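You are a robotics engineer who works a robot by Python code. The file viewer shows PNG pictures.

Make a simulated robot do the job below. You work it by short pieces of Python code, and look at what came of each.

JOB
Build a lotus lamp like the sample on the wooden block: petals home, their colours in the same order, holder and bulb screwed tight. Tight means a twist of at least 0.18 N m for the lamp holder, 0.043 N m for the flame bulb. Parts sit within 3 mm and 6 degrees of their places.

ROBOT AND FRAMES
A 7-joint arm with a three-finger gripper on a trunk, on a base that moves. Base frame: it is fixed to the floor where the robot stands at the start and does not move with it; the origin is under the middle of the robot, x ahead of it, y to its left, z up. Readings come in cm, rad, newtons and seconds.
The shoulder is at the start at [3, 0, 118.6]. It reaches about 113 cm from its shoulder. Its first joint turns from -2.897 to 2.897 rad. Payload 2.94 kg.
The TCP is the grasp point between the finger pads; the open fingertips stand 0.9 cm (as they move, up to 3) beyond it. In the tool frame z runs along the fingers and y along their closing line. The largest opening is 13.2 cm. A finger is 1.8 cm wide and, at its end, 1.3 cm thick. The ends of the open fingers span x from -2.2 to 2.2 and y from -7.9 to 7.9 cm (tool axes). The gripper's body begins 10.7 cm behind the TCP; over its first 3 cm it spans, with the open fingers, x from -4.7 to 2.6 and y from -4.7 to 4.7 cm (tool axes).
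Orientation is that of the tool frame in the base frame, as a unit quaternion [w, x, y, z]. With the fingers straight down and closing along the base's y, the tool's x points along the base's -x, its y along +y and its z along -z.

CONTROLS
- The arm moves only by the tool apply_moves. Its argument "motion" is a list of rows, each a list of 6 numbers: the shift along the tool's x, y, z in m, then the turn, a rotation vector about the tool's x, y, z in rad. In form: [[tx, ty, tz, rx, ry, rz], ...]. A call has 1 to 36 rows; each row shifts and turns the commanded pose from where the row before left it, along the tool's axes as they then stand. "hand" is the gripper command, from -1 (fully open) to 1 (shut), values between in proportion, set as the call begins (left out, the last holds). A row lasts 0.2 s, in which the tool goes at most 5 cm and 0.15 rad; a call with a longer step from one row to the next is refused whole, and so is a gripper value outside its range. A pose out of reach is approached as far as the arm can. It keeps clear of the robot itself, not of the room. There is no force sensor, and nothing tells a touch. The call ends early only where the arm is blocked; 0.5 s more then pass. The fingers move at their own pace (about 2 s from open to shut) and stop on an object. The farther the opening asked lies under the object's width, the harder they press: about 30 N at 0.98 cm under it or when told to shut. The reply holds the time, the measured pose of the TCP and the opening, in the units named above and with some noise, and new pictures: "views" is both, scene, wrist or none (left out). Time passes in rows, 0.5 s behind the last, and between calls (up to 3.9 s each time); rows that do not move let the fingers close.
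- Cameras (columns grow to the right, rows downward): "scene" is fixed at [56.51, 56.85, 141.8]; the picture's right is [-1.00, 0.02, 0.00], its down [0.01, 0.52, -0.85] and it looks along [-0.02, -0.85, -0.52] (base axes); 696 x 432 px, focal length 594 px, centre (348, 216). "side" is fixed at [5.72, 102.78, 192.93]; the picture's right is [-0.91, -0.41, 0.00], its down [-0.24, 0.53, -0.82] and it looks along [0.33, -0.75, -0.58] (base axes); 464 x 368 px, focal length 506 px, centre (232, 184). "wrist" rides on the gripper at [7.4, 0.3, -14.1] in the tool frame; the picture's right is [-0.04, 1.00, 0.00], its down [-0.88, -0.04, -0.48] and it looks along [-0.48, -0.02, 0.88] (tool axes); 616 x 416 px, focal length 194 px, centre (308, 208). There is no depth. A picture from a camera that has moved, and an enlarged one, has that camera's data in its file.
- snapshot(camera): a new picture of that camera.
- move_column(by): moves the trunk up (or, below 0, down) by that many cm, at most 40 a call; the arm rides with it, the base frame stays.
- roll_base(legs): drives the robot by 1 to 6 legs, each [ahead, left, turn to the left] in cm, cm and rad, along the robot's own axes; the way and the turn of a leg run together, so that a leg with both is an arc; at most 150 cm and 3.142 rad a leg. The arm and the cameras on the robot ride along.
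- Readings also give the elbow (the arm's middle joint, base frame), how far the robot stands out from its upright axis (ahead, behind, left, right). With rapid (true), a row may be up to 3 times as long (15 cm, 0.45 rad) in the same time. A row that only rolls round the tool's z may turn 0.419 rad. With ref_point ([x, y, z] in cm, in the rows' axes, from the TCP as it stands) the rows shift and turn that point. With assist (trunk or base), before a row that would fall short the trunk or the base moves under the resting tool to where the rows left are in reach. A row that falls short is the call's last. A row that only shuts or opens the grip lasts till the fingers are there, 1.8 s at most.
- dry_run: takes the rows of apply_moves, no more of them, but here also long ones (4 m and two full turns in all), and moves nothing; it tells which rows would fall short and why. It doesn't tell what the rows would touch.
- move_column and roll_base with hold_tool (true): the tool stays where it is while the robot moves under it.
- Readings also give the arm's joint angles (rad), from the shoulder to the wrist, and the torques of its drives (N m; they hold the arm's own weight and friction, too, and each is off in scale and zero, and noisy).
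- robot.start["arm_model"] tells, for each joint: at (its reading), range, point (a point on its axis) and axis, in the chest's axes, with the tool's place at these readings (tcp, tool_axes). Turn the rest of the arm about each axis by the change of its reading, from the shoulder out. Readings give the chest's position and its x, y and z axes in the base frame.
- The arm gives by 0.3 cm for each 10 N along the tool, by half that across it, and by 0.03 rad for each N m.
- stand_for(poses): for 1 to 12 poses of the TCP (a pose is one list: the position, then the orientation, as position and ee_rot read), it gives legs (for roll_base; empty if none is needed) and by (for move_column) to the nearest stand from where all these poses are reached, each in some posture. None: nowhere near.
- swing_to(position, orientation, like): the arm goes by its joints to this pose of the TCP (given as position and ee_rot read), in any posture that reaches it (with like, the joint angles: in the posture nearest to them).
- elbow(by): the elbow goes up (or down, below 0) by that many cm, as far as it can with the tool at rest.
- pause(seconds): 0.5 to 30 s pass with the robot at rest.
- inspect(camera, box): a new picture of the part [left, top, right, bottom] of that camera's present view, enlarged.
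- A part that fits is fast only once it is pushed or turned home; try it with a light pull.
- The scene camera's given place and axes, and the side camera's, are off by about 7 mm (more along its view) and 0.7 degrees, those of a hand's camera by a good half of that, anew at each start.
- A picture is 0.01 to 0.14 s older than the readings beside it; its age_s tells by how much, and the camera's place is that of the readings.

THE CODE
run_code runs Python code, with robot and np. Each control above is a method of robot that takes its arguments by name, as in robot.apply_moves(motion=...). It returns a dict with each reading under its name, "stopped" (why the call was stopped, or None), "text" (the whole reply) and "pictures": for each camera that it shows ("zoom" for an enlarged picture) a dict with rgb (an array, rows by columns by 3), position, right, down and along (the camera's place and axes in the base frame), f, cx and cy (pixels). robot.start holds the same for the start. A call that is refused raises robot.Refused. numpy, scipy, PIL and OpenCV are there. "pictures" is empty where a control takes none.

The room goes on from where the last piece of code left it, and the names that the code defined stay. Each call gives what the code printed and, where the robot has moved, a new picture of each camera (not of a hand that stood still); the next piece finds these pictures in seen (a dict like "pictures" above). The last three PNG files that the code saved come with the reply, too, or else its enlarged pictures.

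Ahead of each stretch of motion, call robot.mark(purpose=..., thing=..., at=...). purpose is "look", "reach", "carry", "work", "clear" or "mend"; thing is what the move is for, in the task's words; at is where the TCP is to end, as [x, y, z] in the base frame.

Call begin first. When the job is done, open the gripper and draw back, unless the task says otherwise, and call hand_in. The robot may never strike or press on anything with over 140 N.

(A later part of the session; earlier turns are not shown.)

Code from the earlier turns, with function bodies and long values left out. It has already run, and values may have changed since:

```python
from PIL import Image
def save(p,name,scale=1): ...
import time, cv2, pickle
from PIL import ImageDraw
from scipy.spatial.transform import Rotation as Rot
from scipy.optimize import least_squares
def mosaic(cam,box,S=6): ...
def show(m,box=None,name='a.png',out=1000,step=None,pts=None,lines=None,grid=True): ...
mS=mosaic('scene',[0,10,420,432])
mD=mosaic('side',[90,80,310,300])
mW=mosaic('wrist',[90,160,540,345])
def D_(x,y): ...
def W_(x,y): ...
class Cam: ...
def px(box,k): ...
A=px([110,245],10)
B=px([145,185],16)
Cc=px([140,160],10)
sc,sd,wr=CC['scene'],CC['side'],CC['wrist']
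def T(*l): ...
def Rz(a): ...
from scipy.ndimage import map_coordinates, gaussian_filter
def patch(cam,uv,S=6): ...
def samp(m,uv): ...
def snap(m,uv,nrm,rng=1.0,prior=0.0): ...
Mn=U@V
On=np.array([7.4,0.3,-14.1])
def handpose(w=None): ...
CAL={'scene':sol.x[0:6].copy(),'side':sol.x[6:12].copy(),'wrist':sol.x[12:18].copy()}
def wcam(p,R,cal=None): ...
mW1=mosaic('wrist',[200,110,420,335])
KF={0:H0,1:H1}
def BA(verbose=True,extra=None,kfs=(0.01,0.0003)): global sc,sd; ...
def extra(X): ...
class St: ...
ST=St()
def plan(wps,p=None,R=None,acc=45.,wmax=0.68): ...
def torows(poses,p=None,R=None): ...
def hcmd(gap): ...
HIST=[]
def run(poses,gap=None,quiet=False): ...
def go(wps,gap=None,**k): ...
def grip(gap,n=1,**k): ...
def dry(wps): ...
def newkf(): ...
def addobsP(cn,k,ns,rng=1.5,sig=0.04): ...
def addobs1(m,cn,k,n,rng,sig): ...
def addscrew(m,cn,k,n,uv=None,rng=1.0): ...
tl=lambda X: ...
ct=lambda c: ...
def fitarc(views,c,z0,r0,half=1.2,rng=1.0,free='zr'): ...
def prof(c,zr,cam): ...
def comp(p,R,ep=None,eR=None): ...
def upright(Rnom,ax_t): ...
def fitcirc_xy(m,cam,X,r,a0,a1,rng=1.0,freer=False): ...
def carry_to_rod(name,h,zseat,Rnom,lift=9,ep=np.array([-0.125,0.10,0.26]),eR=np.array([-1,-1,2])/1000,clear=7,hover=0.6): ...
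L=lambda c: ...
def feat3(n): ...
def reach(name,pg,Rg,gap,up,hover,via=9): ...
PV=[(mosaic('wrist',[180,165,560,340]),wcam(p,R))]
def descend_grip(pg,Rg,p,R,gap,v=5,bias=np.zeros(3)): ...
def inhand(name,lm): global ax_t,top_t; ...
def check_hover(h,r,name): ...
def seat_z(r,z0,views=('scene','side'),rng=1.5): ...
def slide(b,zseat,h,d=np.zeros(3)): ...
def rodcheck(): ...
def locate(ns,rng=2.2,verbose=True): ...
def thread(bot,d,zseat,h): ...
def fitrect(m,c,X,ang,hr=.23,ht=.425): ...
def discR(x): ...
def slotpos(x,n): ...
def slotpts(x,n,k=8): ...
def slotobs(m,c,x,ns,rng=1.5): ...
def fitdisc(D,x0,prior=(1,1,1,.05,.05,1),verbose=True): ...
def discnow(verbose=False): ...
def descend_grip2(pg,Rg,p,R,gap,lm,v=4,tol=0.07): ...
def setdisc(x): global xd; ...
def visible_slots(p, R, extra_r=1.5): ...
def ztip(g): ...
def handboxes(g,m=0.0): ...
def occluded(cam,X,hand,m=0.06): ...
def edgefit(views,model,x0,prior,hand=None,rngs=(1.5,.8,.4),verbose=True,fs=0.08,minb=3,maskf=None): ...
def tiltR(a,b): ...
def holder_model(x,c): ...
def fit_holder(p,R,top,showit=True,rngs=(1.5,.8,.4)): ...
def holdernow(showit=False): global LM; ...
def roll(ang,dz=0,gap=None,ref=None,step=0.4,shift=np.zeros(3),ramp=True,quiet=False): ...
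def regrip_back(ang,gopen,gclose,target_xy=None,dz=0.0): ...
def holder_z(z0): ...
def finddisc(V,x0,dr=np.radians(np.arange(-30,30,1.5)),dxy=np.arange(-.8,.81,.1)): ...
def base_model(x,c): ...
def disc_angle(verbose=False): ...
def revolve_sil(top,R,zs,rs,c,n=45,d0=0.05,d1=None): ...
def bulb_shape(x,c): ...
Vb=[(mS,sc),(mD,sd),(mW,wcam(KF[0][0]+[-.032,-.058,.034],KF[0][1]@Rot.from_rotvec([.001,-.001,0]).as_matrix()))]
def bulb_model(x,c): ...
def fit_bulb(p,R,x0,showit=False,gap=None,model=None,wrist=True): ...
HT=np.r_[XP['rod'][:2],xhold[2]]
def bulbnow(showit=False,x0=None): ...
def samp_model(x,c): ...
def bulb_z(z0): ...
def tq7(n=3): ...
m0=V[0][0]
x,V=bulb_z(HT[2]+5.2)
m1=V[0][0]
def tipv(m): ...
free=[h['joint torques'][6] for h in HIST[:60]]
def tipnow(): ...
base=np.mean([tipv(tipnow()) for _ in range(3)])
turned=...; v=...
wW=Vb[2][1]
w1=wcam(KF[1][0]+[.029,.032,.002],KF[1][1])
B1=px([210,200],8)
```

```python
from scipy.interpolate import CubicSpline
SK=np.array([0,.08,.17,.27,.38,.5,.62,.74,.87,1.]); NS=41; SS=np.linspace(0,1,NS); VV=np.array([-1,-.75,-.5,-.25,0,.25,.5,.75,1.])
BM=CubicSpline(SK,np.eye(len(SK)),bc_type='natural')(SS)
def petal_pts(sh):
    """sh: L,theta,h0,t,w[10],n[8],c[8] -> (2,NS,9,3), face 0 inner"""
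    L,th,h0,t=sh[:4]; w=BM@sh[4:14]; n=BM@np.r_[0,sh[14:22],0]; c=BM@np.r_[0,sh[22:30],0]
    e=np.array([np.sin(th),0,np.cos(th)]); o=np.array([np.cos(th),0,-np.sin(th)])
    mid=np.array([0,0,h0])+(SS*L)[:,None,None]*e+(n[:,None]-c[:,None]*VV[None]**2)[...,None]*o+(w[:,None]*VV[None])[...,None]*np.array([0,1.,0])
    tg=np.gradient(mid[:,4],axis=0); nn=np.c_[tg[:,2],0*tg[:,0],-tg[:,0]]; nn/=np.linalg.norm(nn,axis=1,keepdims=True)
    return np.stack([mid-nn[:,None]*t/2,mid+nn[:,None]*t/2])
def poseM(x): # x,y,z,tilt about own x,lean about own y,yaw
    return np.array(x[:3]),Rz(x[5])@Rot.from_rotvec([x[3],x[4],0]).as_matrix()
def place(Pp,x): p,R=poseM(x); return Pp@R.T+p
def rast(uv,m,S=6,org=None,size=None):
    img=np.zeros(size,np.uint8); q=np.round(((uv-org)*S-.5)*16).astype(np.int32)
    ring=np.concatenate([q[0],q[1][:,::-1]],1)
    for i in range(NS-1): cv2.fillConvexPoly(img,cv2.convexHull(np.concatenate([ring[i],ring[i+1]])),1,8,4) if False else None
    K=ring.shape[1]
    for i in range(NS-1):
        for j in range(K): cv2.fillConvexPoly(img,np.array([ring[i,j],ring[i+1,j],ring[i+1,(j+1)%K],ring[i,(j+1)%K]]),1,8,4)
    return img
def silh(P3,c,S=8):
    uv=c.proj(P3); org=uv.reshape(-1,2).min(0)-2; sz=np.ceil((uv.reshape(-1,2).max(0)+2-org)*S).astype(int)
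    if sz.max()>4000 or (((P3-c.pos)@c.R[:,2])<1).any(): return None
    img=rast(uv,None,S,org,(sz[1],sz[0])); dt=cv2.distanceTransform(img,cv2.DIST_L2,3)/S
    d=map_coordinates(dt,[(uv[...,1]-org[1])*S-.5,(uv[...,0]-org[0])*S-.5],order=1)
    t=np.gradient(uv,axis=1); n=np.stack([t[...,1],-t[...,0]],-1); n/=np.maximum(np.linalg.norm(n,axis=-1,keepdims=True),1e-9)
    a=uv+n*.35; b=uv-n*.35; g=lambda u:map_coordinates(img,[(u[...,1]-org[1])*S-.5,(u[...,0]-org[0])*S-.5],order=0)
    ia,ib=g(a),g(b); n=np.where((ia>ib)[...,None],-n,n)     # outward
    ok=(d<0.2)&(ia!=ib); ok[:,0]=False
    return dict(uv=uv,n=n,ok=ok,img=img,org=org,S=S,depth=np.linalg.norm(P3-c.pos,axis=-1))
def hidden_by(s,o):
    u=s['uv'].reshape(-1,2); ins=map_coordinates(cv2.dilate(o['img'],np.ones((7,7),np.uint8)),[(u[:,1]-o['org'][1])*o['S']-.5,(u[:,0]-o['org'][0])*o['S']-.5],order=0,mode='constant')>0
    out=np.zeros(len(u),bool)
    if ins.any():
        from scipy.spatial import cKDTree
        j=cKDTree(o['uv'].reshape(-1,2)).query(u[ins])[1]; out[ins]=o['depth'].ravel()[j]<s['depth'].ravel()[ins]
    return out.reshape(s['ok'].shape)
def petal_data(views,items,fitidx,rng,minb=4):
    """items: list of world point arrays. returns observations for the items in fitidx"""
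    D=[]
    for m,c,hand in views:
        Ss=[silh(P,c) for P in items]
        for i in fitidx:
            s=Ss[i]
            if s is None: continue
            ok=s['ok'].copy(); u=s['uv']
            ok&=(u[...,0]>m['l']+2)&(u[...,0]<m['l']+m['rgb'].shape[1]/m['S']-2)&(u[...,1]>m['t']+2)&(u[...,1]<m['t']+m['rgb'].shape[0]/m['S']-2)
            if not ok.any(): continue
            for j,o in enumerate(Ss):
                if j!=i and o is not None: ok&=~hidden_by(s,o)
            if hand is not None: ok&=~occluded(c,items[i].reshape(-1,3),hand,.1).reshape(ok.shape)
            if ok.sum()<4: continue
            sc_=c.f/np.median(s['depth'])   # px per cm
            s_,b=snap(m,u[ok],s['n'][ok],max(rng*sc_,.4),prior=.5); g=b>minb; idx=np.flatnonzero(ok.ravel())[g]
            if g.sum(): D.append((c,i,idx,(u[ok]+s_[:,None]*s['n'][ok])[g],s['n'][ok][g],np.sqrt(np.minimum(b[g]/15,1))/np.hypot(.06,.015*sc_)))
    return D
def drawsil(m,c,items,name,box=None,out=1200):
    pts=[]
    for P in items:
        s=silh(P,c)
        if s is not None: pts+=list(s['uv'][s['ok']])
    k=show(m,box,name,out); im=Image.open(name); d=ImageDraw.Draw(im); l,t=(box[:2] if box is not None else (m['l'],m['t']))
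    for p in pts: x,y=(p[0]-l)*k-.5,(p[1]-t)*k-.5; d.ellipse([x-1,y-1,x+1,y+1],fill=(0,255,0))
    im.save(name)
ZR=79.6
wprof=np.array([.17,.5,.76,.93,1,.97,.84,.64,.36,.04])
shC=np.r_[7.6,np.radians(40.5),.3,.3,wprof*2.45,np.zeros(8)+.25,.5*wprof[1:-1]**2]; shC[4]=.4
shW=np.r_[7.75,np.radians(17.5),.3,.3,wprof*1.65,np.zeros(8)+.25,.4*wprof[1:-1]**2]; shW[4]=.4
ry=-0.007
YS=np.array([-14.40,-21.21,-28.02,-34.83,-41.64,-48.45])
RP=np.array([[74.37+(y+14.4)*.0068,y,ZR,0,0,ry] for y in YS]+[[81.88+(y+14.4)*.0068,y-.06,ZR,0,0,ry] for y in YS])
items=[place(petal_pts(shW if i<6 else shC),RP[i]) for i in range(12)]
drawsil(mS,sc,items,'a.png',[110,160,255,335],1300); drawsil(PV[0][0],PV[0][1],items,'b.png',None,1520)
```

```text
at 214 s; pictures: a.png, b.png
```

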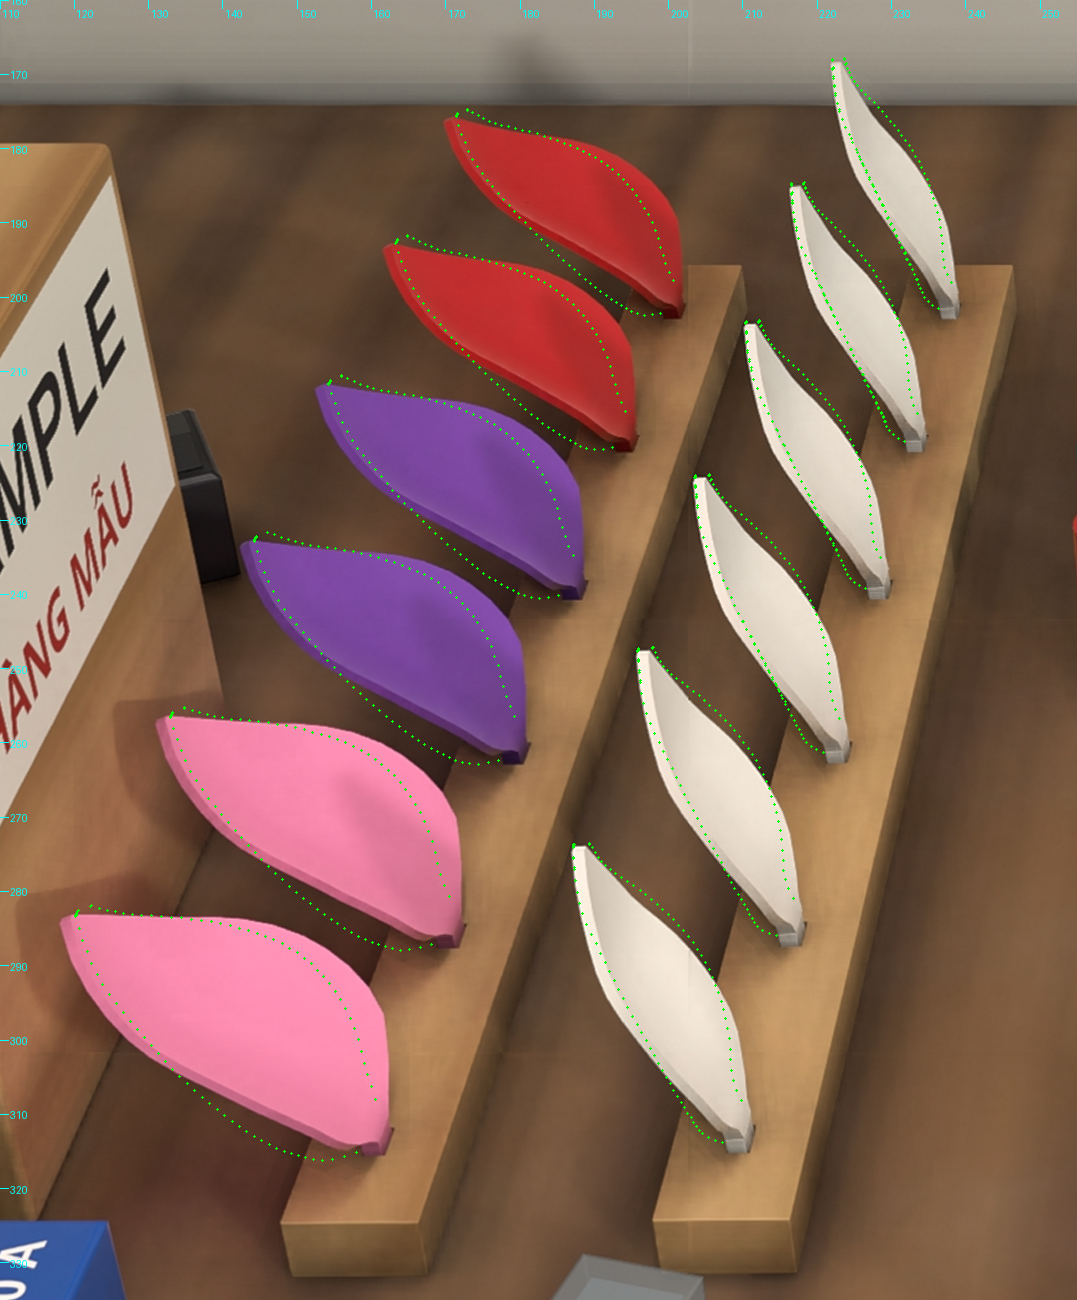

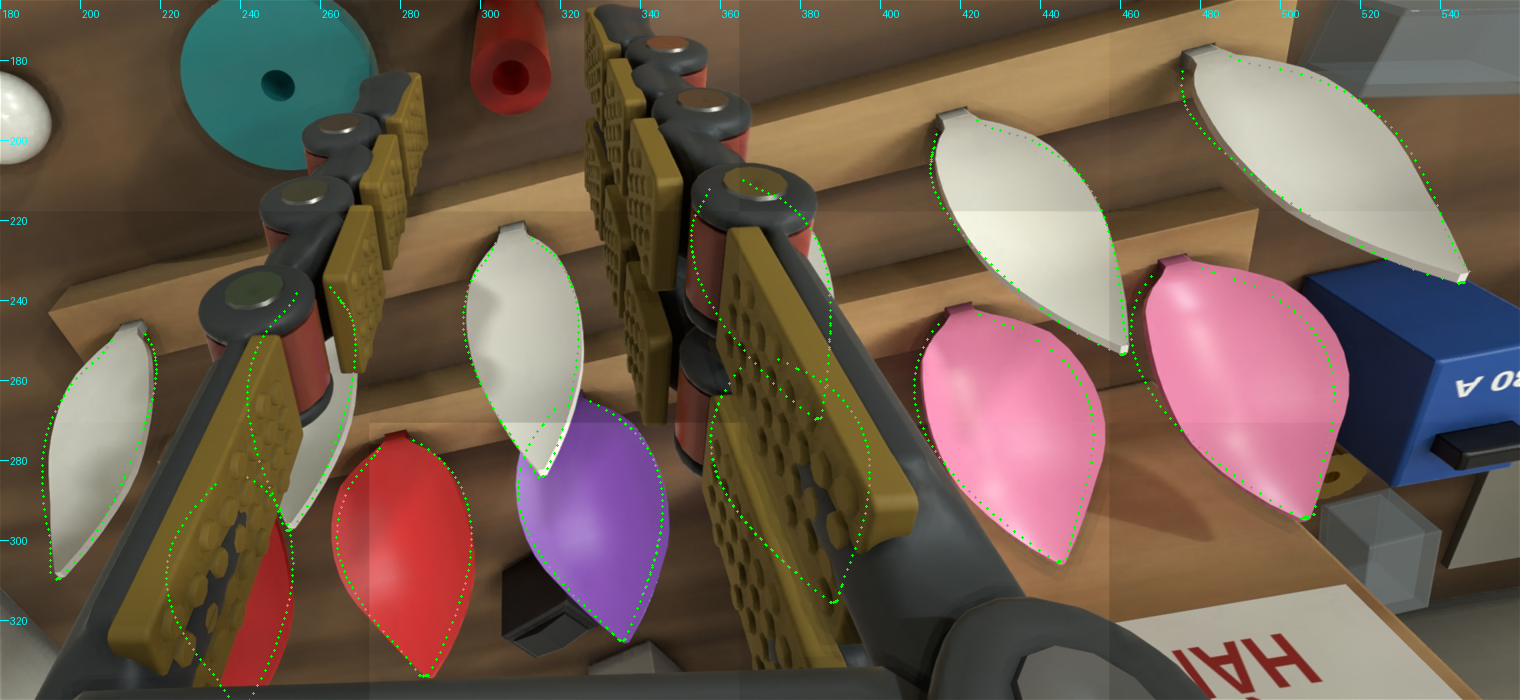

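```python
def cam2hand(c,g):
    R=c.R@(Mn@Rot.from_rotvec(CAL['wrist'][3:]).as_matrix()).T; return (c.pos-R@(On+CAL['wrist'][:3]),R,g)
VR=[(mS,sc,None),(mD,sd,None),(mW,wW,cam2hand(wW,13.2)),(mW1,w1,cam2hand(w1,13.2))]+[(m,c,cam2hand(c,g)) for (m,c),g in zip(PV,(3.65,4.6,6.96,4.76,4.44))]
VS=[(mS,sc,None),(mD,sd,None)]
NV=len(VR)
def unpack(v):
    sW,sC=v[:30],v[30:60]; rk=v[60:67]; lean=v[67:91].reshape(12,2); sm=v[91:95]; dv=v[95:].reshape(-1,3)
    rp=np.array([[rk[0 if i<6 else 1]-np.sin(rk[4])*(-rk[5]*(i%6)),rk[2 if i<6 else 3]-rk[5]*(i%6),rk[6],lean[i,0],lean[i,1],rk[4]] for i in range(12)])
    sp=np.array([[sm[0]+r*np.cos(sm[3]+a),sm[1]+r*np.sin(sm[3]+a),sm[2],0,0,sm[3]+a] for r,a in [(2.7,np.radians(30+60*k)) for k in range(6)]+[(4.2,np.radians(60*k)) for k in range(6)]])
    return sW,sC,rp,sp,dv
def allitems(v):
    sW,sC,rp,sp,dv=unpack(v); pw,pc=petal_pts(sW),petal_pts(sC)
    return [place(pw if i<6 else pc,rp[i]) for i in range(12)],[place(pw if i<6 else pc,sp[i]) for i in range(12)],dv
shC2=shC.copy(); shC2[1]=np.radians(39.5); shC2[14:22]-=.15; shC2[4:14]*=1.04; shC2[5:7]*=.9
shW2=shW.copy(); shW2[1]=np.radians(15); shW2[5:7]*=.85; shW2[14:22]-=.05
v=np.r_[shW2,shC2,74.37,81.88,-14.40,-14.46,-0.0068,6.81,ZR,np.tile([0,.04],12),96.78,-21.48,112.97,np.radians(39.2),np.zeros(3*NV)]
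v0=v.copy(); pr=np.r_[np.tile(np.r_[.3,.1,.2,.05,np.full(10,.3),np.full(8,.4),np.full(8,.3)],2),.15,.15,.15,.15,.01,.05,.15,np.tile([.02,.03],12),.1,.1,.1,.02,np.full(3*NV,.03)]
camix={id(c):i for i,(m,c,h) in enumerate(VR)}
def pfit(v,rng,use_sample):
    it,its,dv=allitems(v)
    VRs=[(m,Cam(c.name,c.pos+dv[i],c.R),h) for i,(m,c,h) in enumerate(VR)]; ix={id(c):i for i,(m,c,h) in enumerate(VRs)}
    D1=petal_data(VRs,it,range(12),rng); D2=petal_data(VS,its,range(12),min(rng,.15)) if use_sample else []
    def f(y):
        it,its,dy=allitems(y); r=[]
        for c,i,idx,e,n,w in D1: k=ix[id(c)]; r.append(((c.proj(it[i].reshape(-1,3)[idx]-(dy[k]-dv[k]))-e)*n).sum(1)*w*.5)
        for c,i,idx,e,n,w in D2: r.append(((c.proj(its[i].reshape(-1,3)[idx])-e)*n).sum(1)*w*.5)
        sm=[]
        for o in (0,30): sm+=[np.diff(np.r_[0,y[o+14:o+22],0],2)/.05,np.diff(np.r_[0,y[o+22:o+30],0],2)/.08]
        lean=y[67:91].reshape(12,2); sm+=[(lean[:6,1]-lean[:6,1].mean())/.005,(lean[6:,1]-lean[6:,1].mean())/.005]
        return np.concatenate(r+sm+[(y-v0)/pr])
    o=least_squares(f,v,loss='soft_l1' if rng>.1 else 'cauchy',f_scale=1,x_scale=pr,max_nfev=12); print(rng,len(o.fun),round(o.cost),np.median(np.abs(o.fun))); return o.x
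t0=time.time()
for rng in (.35,.25,.15): v=pfit(v,rng,False)
print(time.time()-t0)
it,its,dv=allitems(v); sW,sC,rp,sp,dv=unpack(v); print(sW,sC,rp,dv,sep='\n')
drawsil(mS,sc,it,'a.png',[110,160,255,335],1300); drawsil(mS,sc,its,'b.png',[0,10,100,115],1100); drawsil(mD,sd,its,'c.png',[95,88,160,135],1200)
```

```text
0.35 5301 2874 0.4233324188000613
0.25 5706 1829 0.3892706900947053
0.15 5893 1338 0.32684626483241613
12.135225772857666
[ 8.856  0.262 -0.145  0.234 -0.189  0.291  0.941  1.391  1.614  1.635  1.446  1.061  0.501 -0.292  0.155  0.189  0.228  0.381  0.55   0.696  0.577
  0.365  0.18   0.321  0.457  0.494  0.483  0.383  0.205  0.089]
[ 7.835  0.798  0.579  0.13   0.425  1.408  2.069  2.348  2.497  2.459  2.238  1.729  1.007  0.014 -0.026 -0.025 -0.012 -0.003  0.043  0.15   0.254
  0.286  0.443  0.778  0.889  0.869  0.734  0.493  0.251  0.149]
[[ 74.12  -14.364  79.432  -0.001   0.038  -0.007]
 [ 74.075 -21.172  79.432  -0.001   0.039  -0.007]
 [ 74.029 -27.981  79.432  -0.      0.04   -0.007]
 [ 73.983 -34.789  79.432  -0.001   0.04   -0.007]
 [ 73.938 -41.598  79.432  -0.002   0.04   -0.007]
 [ 73.892 -48.407  79.432  -0.002   0.04   -0.007]
 [ 81.724 -14.462  79.432  -0.027  -0.025  -0.007]
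 [ 81.678 -21.271  79.432  -0.024  -0.023  -0.007]
 [ 81.633 -28.08   79.432  -0.02   -0.019  -0.007]
 [ 81.587 -34.888  79.432  -0.016  -0.017  -0.007]
 [ 81.541 -41.697  79.432  -0.017  -0.016  -0.007]
 [ 81.496 -48.505  79.432  -0.018  -0.016  -0.007]]
[[-0.014 -0.041 -0.036]
 [-0.021  0.033 -0.006]
 [ 0.019 -0.007  0.08 ]
 [ 0.009  0.004 -0.009]
 [-0.001 -0.005 -0.004]
 [-0.006  0.001  0.003]
 [-0.011 -0.001  0.023]
 [ 0.01   0.005  0.024]
 [ 0.034  0.002 -0.036]]
at 214 s; pictures: a.png, b.png, c.png
```

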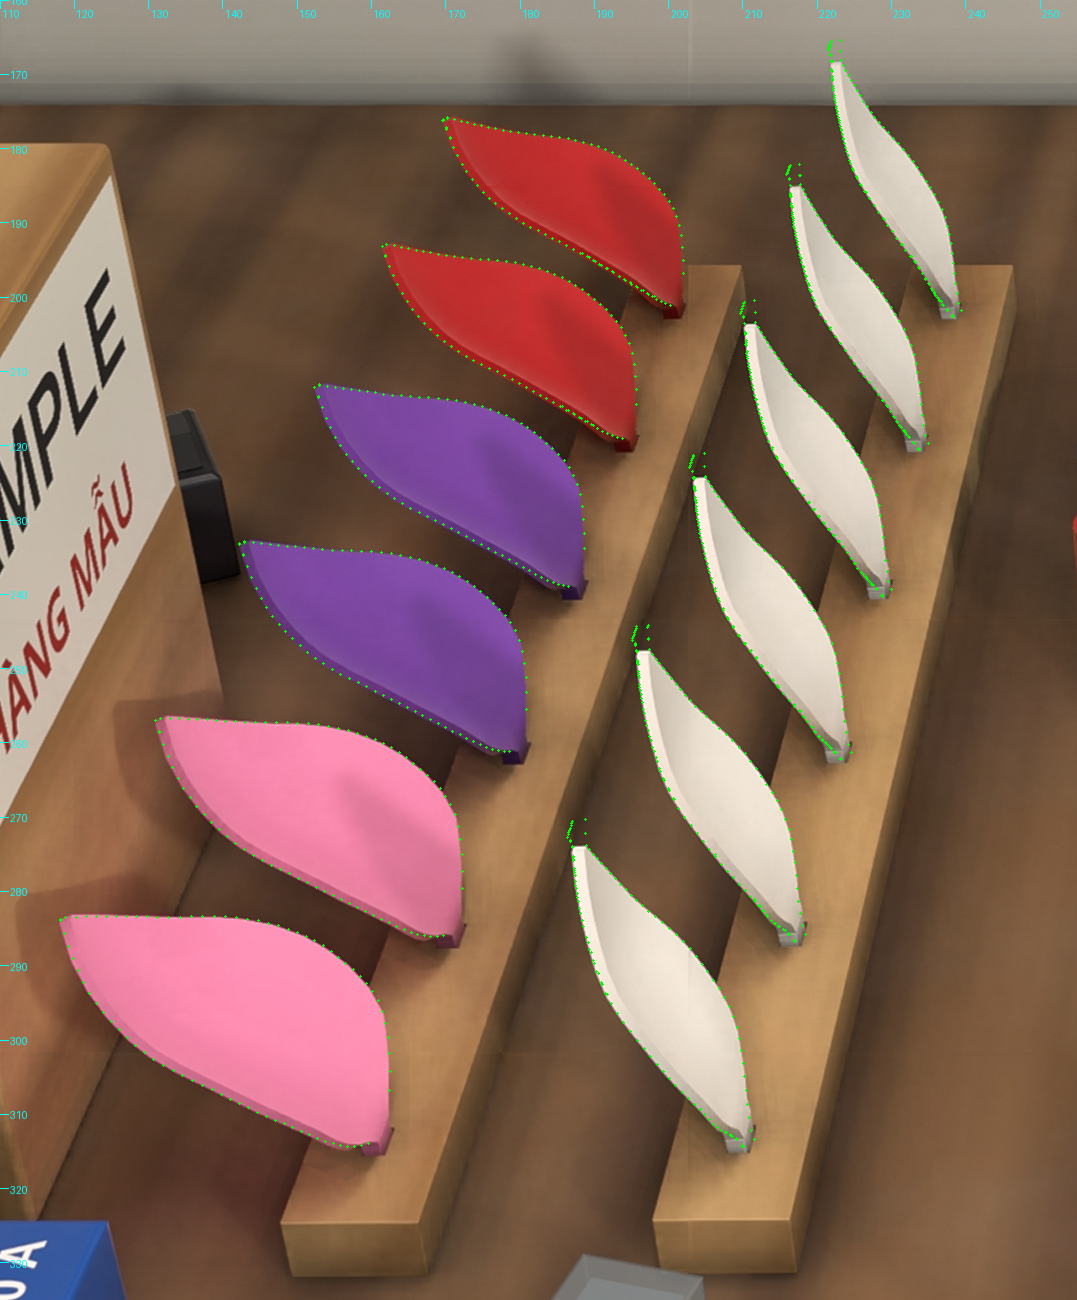

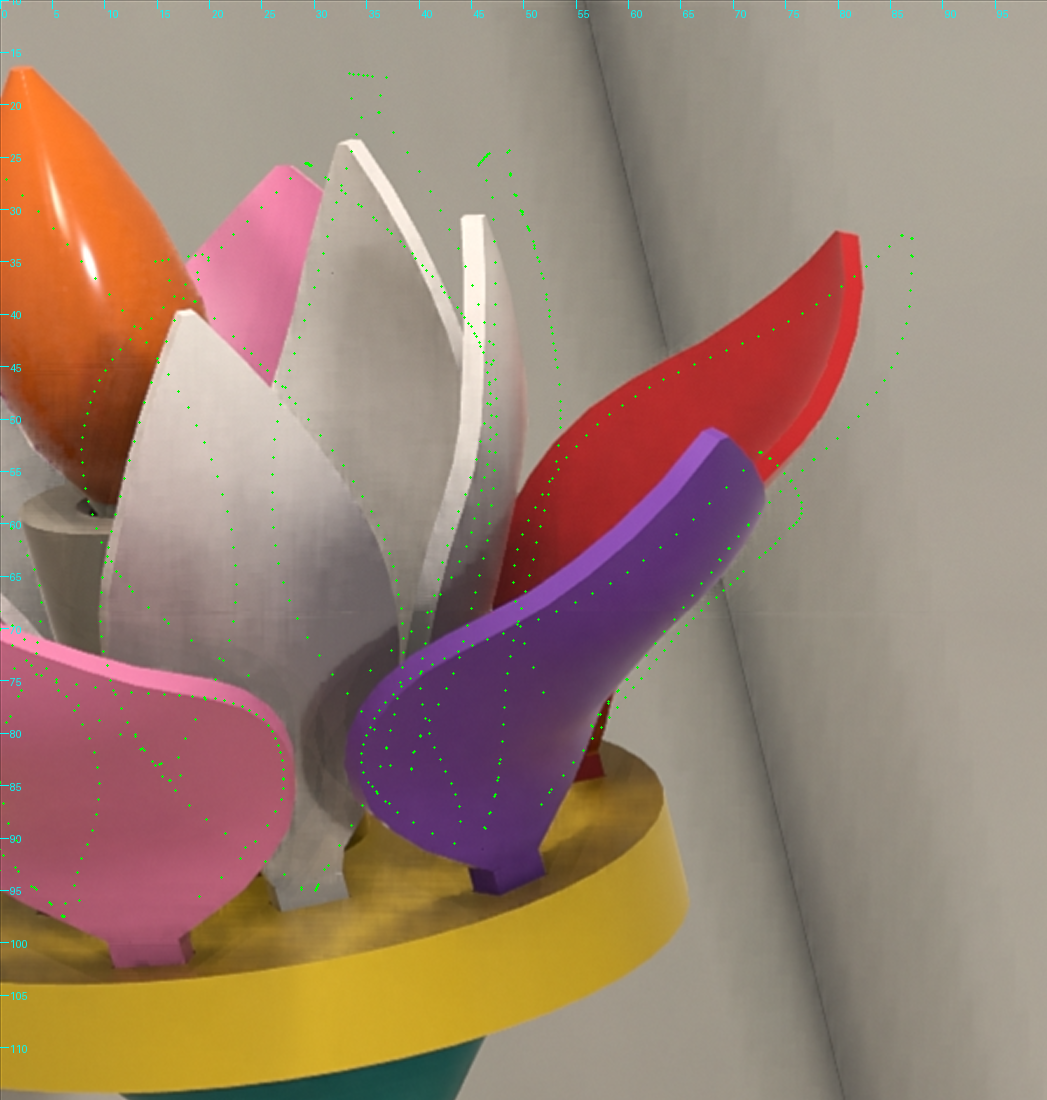

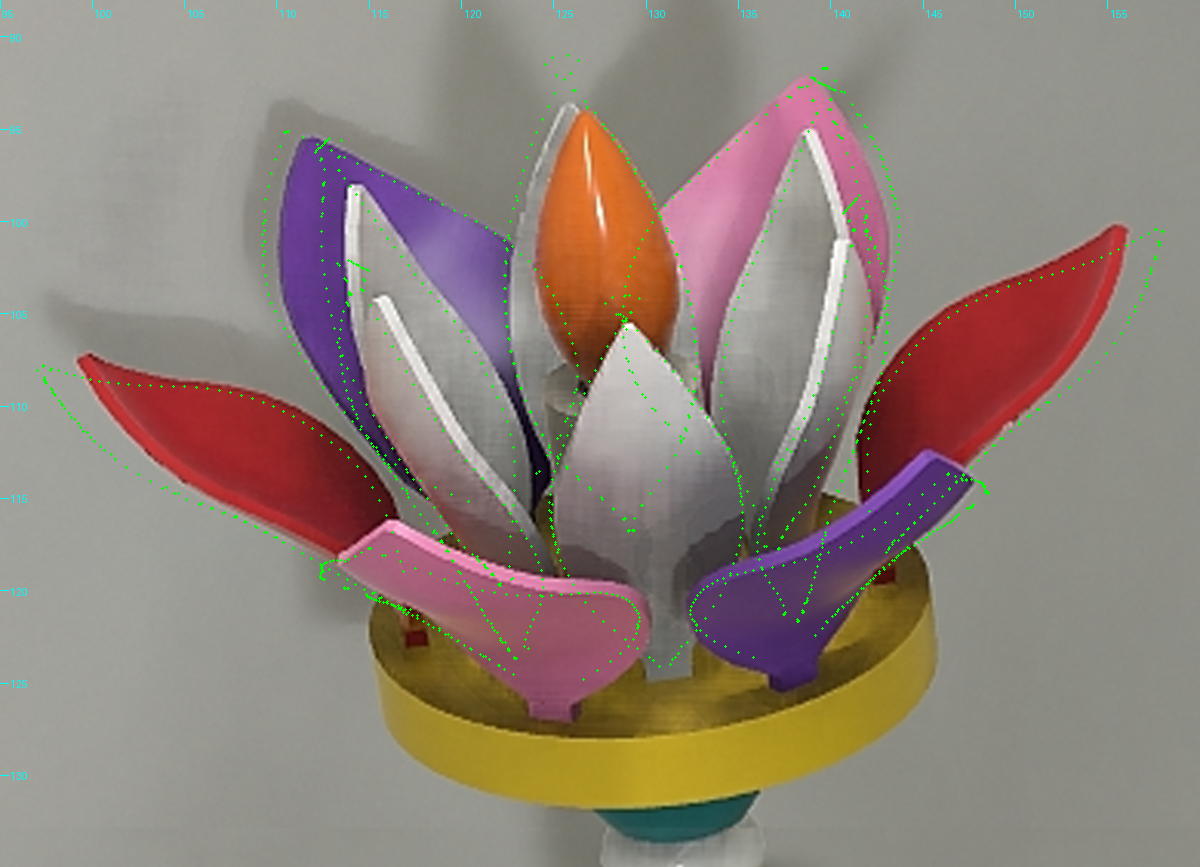

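```python
import inspect, time
for m,c,h in VR: print(c.name,c.pos.round(1),m['l'],m['t'],m['rgb'].shape)
for m,c,h in VS: print('S',c.name,c.pos.round(1),m['l'],m['t'],m['rgb'].shape)
s=robot.snapshot(camera='scene')['pictures']['scene']; save(s,'a.png',1.7)
s=robot.snapshot(camera='side')['pictures']['side']; save(s,'b.png',2.2)
u=sc.proj(np.array([96.8,-21.5,116])); print(u)
mm=mosaic('scene',[u[0]-70,max(0,u[1]-45),u[0]+70,u[1]+60]); show(mm,name='c.png',out=1200)
```

```text
scene [ 56.4  56.5 141.4] 0 10 (2532, 2520, 3)
side [  5.6 102.2 192.6] 90 80 (1320, 1320, 3)
wrist [ 18.8 -38.6 121.3] 90 160 (1110, 2700, 3)
wrist [ 47.  -43.8 121.3] 200 110 (1350, 1320, 3)
wrist [ 61.4 -31.  100.7] 180 165 (1050, 2280, 3)
wrist [ 59.3 -46.5  97.8] 250 165 (1050, 2100, 3)
wrist [ 60.4 -37.2  98.6] 180 165 (1050, 2280, 3)
wrist [ 53.1 -16.5  98.3] 100 200 (840, 2160, 3)
wrist [ 63.4 -35.8 100.4] 0 0 (1980, 1560, 3)
S scene [ 56.4  56.5 141.4] 0 10 (2532, 2520, 3)
S side [  5.6 102.2 192.6] 90 80 (1320, 1320, 3)
[16.773 68.061]
at 214 s; pictures: a.png, b.png, c.png
```

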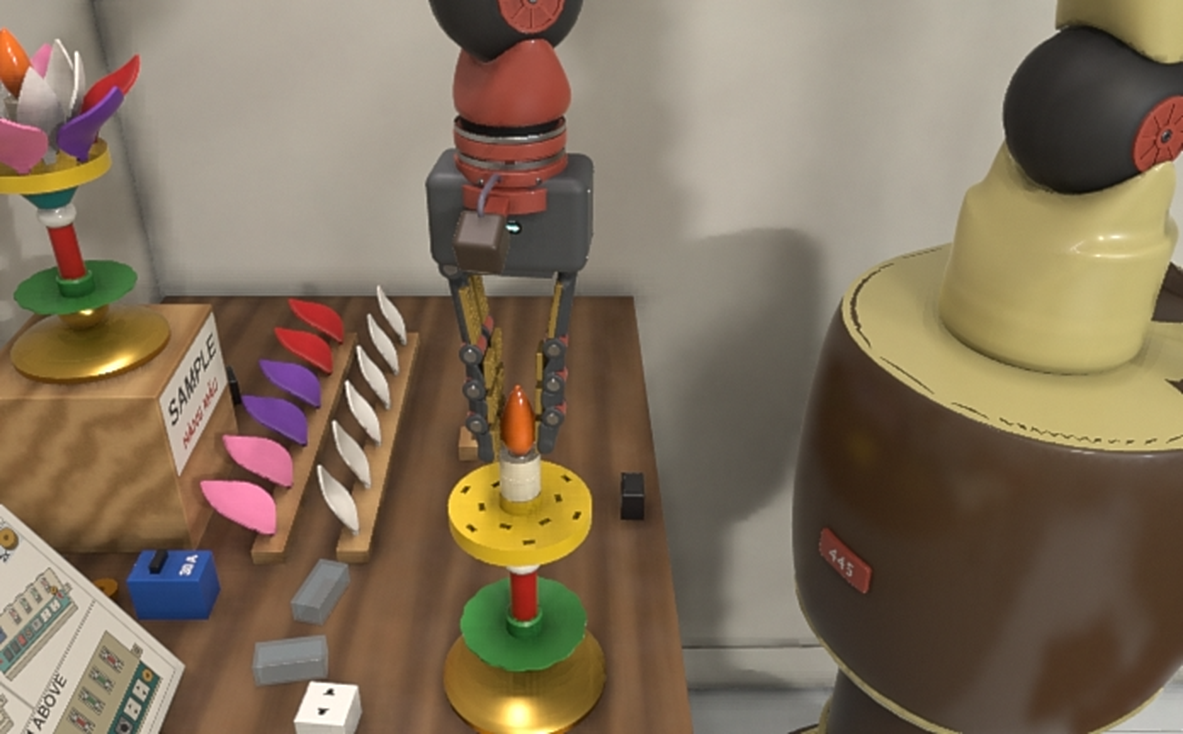

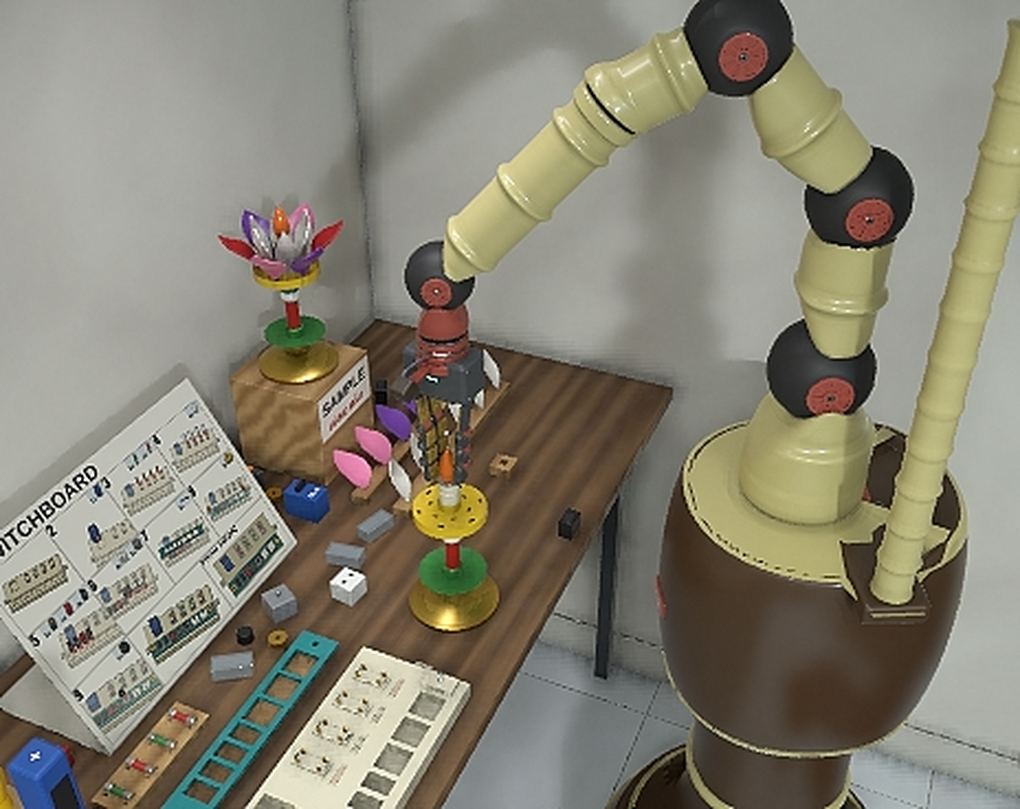

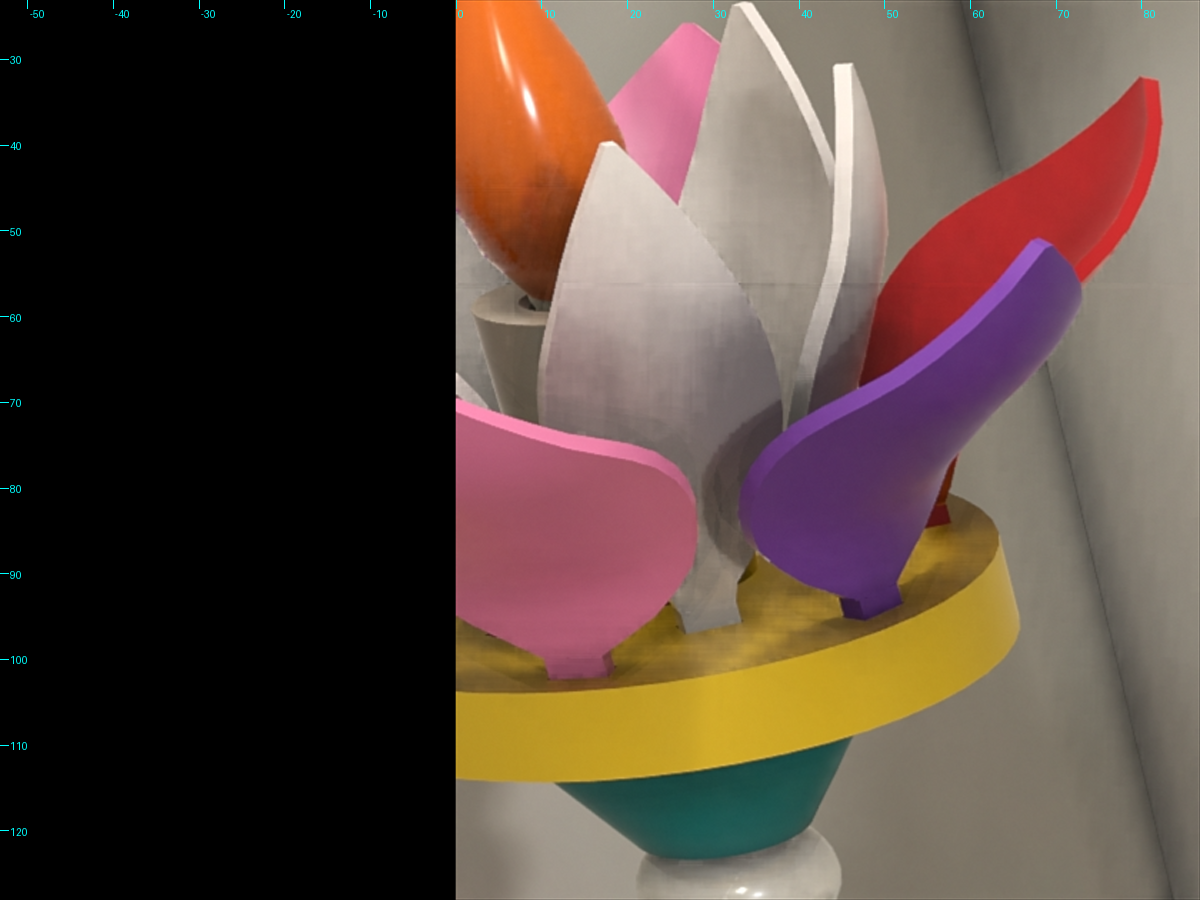

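```python
v_old=v.copy()
pr_old=pr.copy()
for o in (0,30):
    pr[o+0]=0.15; pr[o+2]=0.08; pr[o+3]=0.02; pr[o+4]=0.02; pr[o+13]=0.02
v0[13]=0.08; v0[43]=0.08; v0[4]=.4; v0[34]=.4
v1=v0.copy()
v1[5:13]=[0.75,1.15,1.5,1.63,1.6,1.4,1.05,0.55]; v1[22:30]=v_old[22:30]; v1[14:22]=[.05,.12,.2,.28,.33,.33,.28,.17]
v1[35:43]=v_old[35:43]; v1[52:60]=v_old[52:60]; v1[44:52]=[.05,.1,.15,.2,.25,.28,.28,.2]; v1[31]=0.72; v1[30]=7.8
v1[95:]=v_old[95:]
t0=time.time()
for rng in (0.3,0.2,0.1):
    v1=pfit(v1,rng,True); print(time.time()-t0)
np.set_printoptions(precision=3,suppress=True,linewidth=170)
print(v1[:30]);print(v1[30:60]);print(v1[60:67]);print(v1[67:91].reshape(12,2).T);print(v1[91:95])
it,its,dv=allitems(v1)
drawsil(VS[0][0],sc,its,'a.png',[0,15,90,115],1100)
drawsil(VR[0][0],sc,it,'b.png',[105,215,230,325],1200)
```

```text
0.3 6832 2820 0.4453469302916166
4.2107627391815186
0.2 7256 2351 0.38979774684999724
7.726314306259155
0.1 7285 1106 0.3093130211086684
12.74690842628479
[ 8.042  0.236  0.098  0.242  0.264  0.509  1.053  1.423  1.616  1.641  1.498  1.176  0.706  0.074  0.027 -0.018 -0.005  0.105  0.286  0.511  0.444  0.302  0.249  0.32
  0.391  0.39   0.402  0.396  0.224  0.134]
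[ 7.877  0.683  0.293  0.19   0.158  1.254  1.991  2.313  2.484  2.466  2.261  1.766  1.043  0.076 -0.094 -0.102 -0.121 -0.022  0.088  0.221  0.323  0.176  0.527  0.878
  0.99   1.047  0.969  0.732  0.457  0.14 ]
[ 74.384  81.823 -14.377 -14.452  -0.006   6.806  79.452]
[[ 0.    -0.    -0.001 -0.001 -0.001 -0.002 -0.016 -0.015 -0.014 -0.01  -0.01  -0.01 ]
 [ 0.059  0.059  0.059  0.058  0.059  0.058  0.063  0.064  0.065  0.067  0.068  0.067]]
[ 96.812 -21.544 112.738   0.69 ]
at 214 s; pictures: a.png, b.png
```

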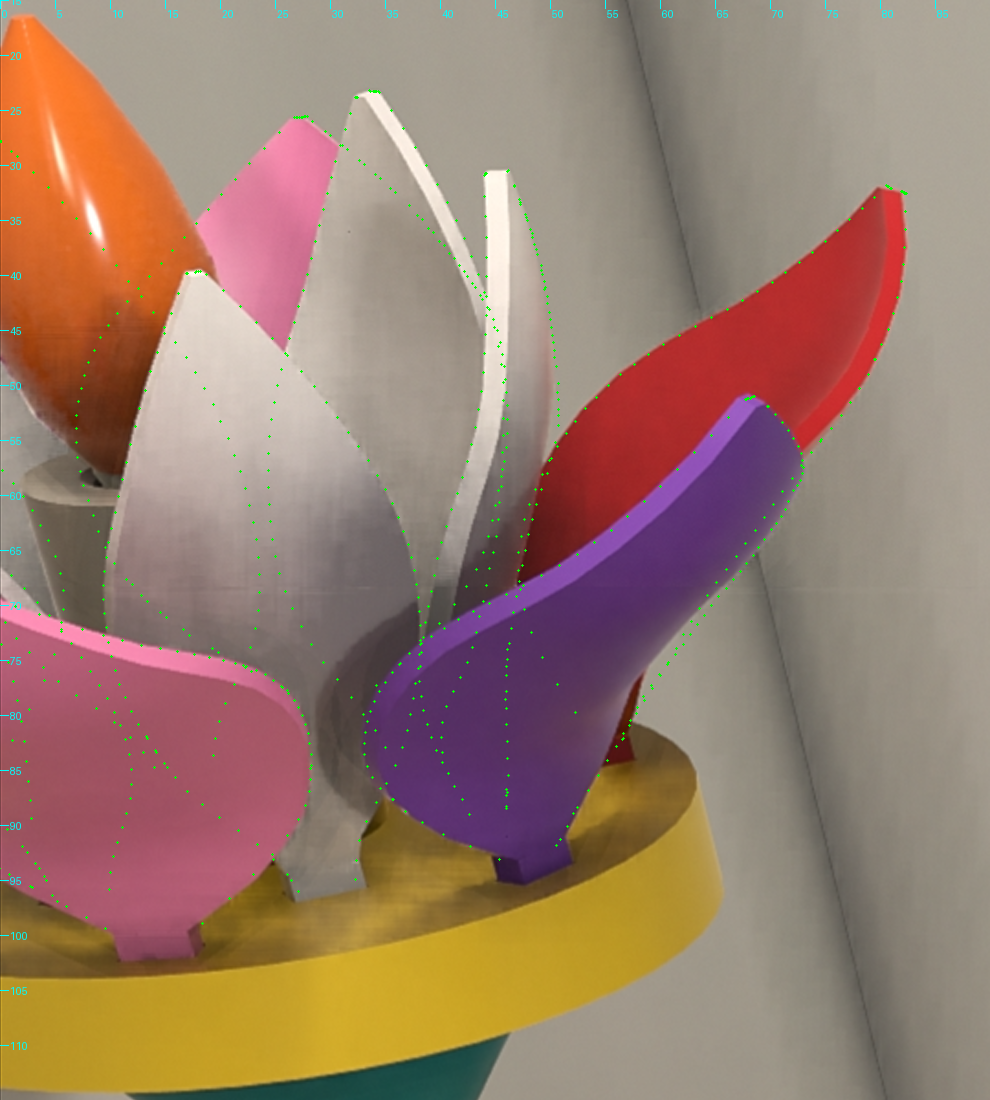

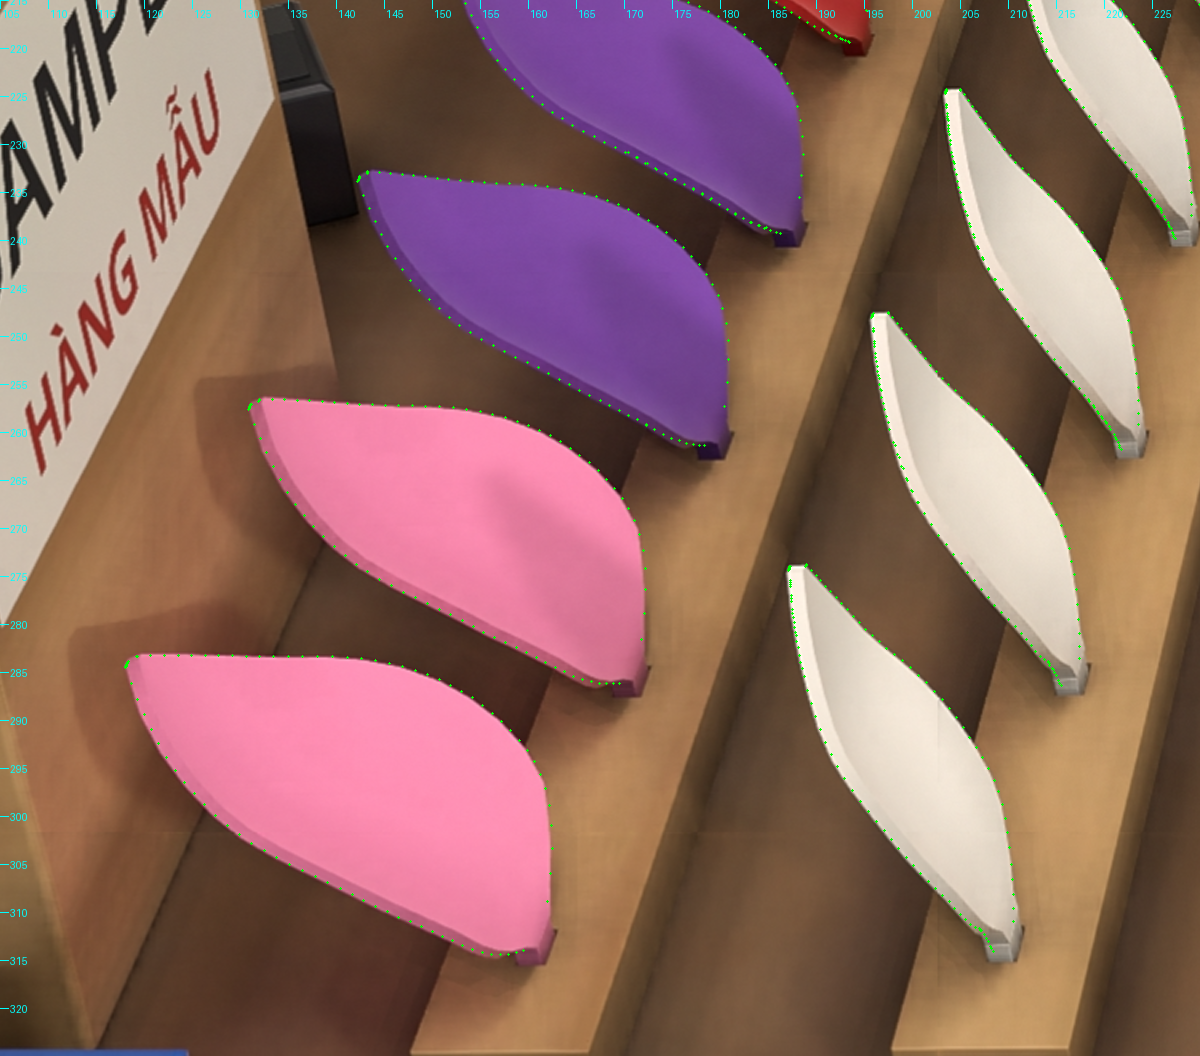

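```python
v=v1.copy()
p,R=handpose(); print(p,R)
u=sc.proj(p); mm=mosaic('scene',[u[0]-60,u[1]-170,u[0]+60,u[1]+40])
L=[]
# grid in the plane tool x=+2.2 (near side) for y>0, x=0.9 for y<0
for z in range(-12,4):
    L.append(sc.proj(np.array([p+R@np.array([2.2,y,z]) for y in (0,5)])))
    L.append(sc.proj(np.array([p+R@np.array([0.9,y,z]) for y in (0,-5)])))
for y in range(0,6):
    L.append(sc.proj(np.array([p+R@np.array([2.2,y,z]) for z in (-12,3)])))
    L.append(sc.proj(np.array([p+R@np.array([0.9,-y,z]) for z in (-12,3)])))
show(mm,[u[0]-45,u[1]-90,u[0]+45,u[1]+35],'a.png',1300,lines=L)
show(mm,[u[0]-45,u[1]-90,u[0]+45,u[1]+35],'b.png',1300)
sW,sC,rp,sp,dv=unpack(v); PW,PC=petal_pts(sW),petal_pts(sC)
for nm,P in (('C',PC),('W',PW)):
    mid=P.mean(0)
    print(nm); print(np.c_[SS,mid[:,4][:,[0,2]],mid[:,8]][::2])
```

```text
[ 58.564   1.151 103.539] [[ 0.122  0.993 -0.004]
 [ 0.993 -0.122  0.008]
 [ 0.007 -0.005 -1.   ]]
C
[[ 0.     0.     0.293  0.     0.158  0.293]
 [ 0.05   0.196  0.642 -0.072  0.876  0.859]
 [ 0.1    0.418  0.969 -0.072  1.468  1.367]
 [ 0.15   0.667  1.274  0.026  1.875  1.795]
 [ 0.2    0.909  1.585  0.186  2.125  2.172]
 [ 0.25   1.147  1.899  0.388  2.27   2.516]
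 [ 0.3    1.409  2.193  0.626  2.373  2.83 ]
 [ 0.35   1.696  2.467  0.891  2.453  3.122]
 [ 0.4    1.987  2.739  1.174  2.496  3.399]
 [ 0.45   2.27   3.016  1.475  2.497  3.662]
 [ 0.5    2.553  3.294  1.801  2.466  3.905]
 [ 0.55   2.84   3.567  2.156  2.41   4.123]
 [ 0.6    3.134  3.836  2.532  2.315  4.326]
 [ 0.65   3.431  4.102  2.914  2.161  4.522]
 [ 0.7    3.719  4.376  3.289  1.955  4.725]
 [ 0.75   3.976  4.674  3.641  1.716  4.947]
 [ 0.8    4.192  5.006  3.959  1.459  5.196]
 [ 0.85   4.384  5.357  4.245  1.17   5.471]
 [ 0.9    4.575  5.71   4.503  0.838  5.768]
 [ 0.95   4.771  6.058  4.741  0.467  6.082]
 [ 1.     4.969  6.405  4.969  0.076  6.405]]
W
[[ 0.     0.     0.098  0.     0.264  0.098]
 [ 0.05   0.118  0.483 -0.051  0.39   0.524]
 [ 0.1    0.209  0.875 -0.062  0.617  0.94 ]
 [ 0.15   0.275  1.272 -0.027  0.934  1.345]
 [ 0.2    0.352  1.667  0.022  1.199  1.747]
 [ 0.25   0.456  2.056  0.087  1.371  2.145]
 [ 0.3    0.583  2.439  0.195  1.492  2.532]
 [ 0.35   0.727  2.818  0.343  1.58   2.91 ]
 [ 0.4    0.879  3.195  0.502  1.633  3.286]
 [ 0.45   1.04   3.57   0.66   1.652  3.661]
 [ 0.5    1.22   3.94   0.829  1.641  4.034]
 [ 0.55   1.422  4.305  1.018  1.603  4.402]
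 [ 0.6    1.606  4.674  1.208  1.535  4.77 ]
 [ 0.65   1.728  5.058  1.377  1.432  5.143]
 [ 0.7    1.791  5.457  1.516  1.297  5.523]
 [ 0.75   1.834  5.86   1.628  1.144  5.91 ]
 [ 0.8    1.884  6.262  1.715  0.977  6.302]
 [ 0.85   1.923  6.666  1.781  0.789  6.7  ]
 [ 0.9    1.934  7.077  1.827  0.572  7.102]
 [ 0.95   1.916  7.495  1.859  0.33   7.508]
 [ 1.     1.884  7.916  1.884  0.074  7.916]]
at 214 s; pictures: a.png, b.png
```

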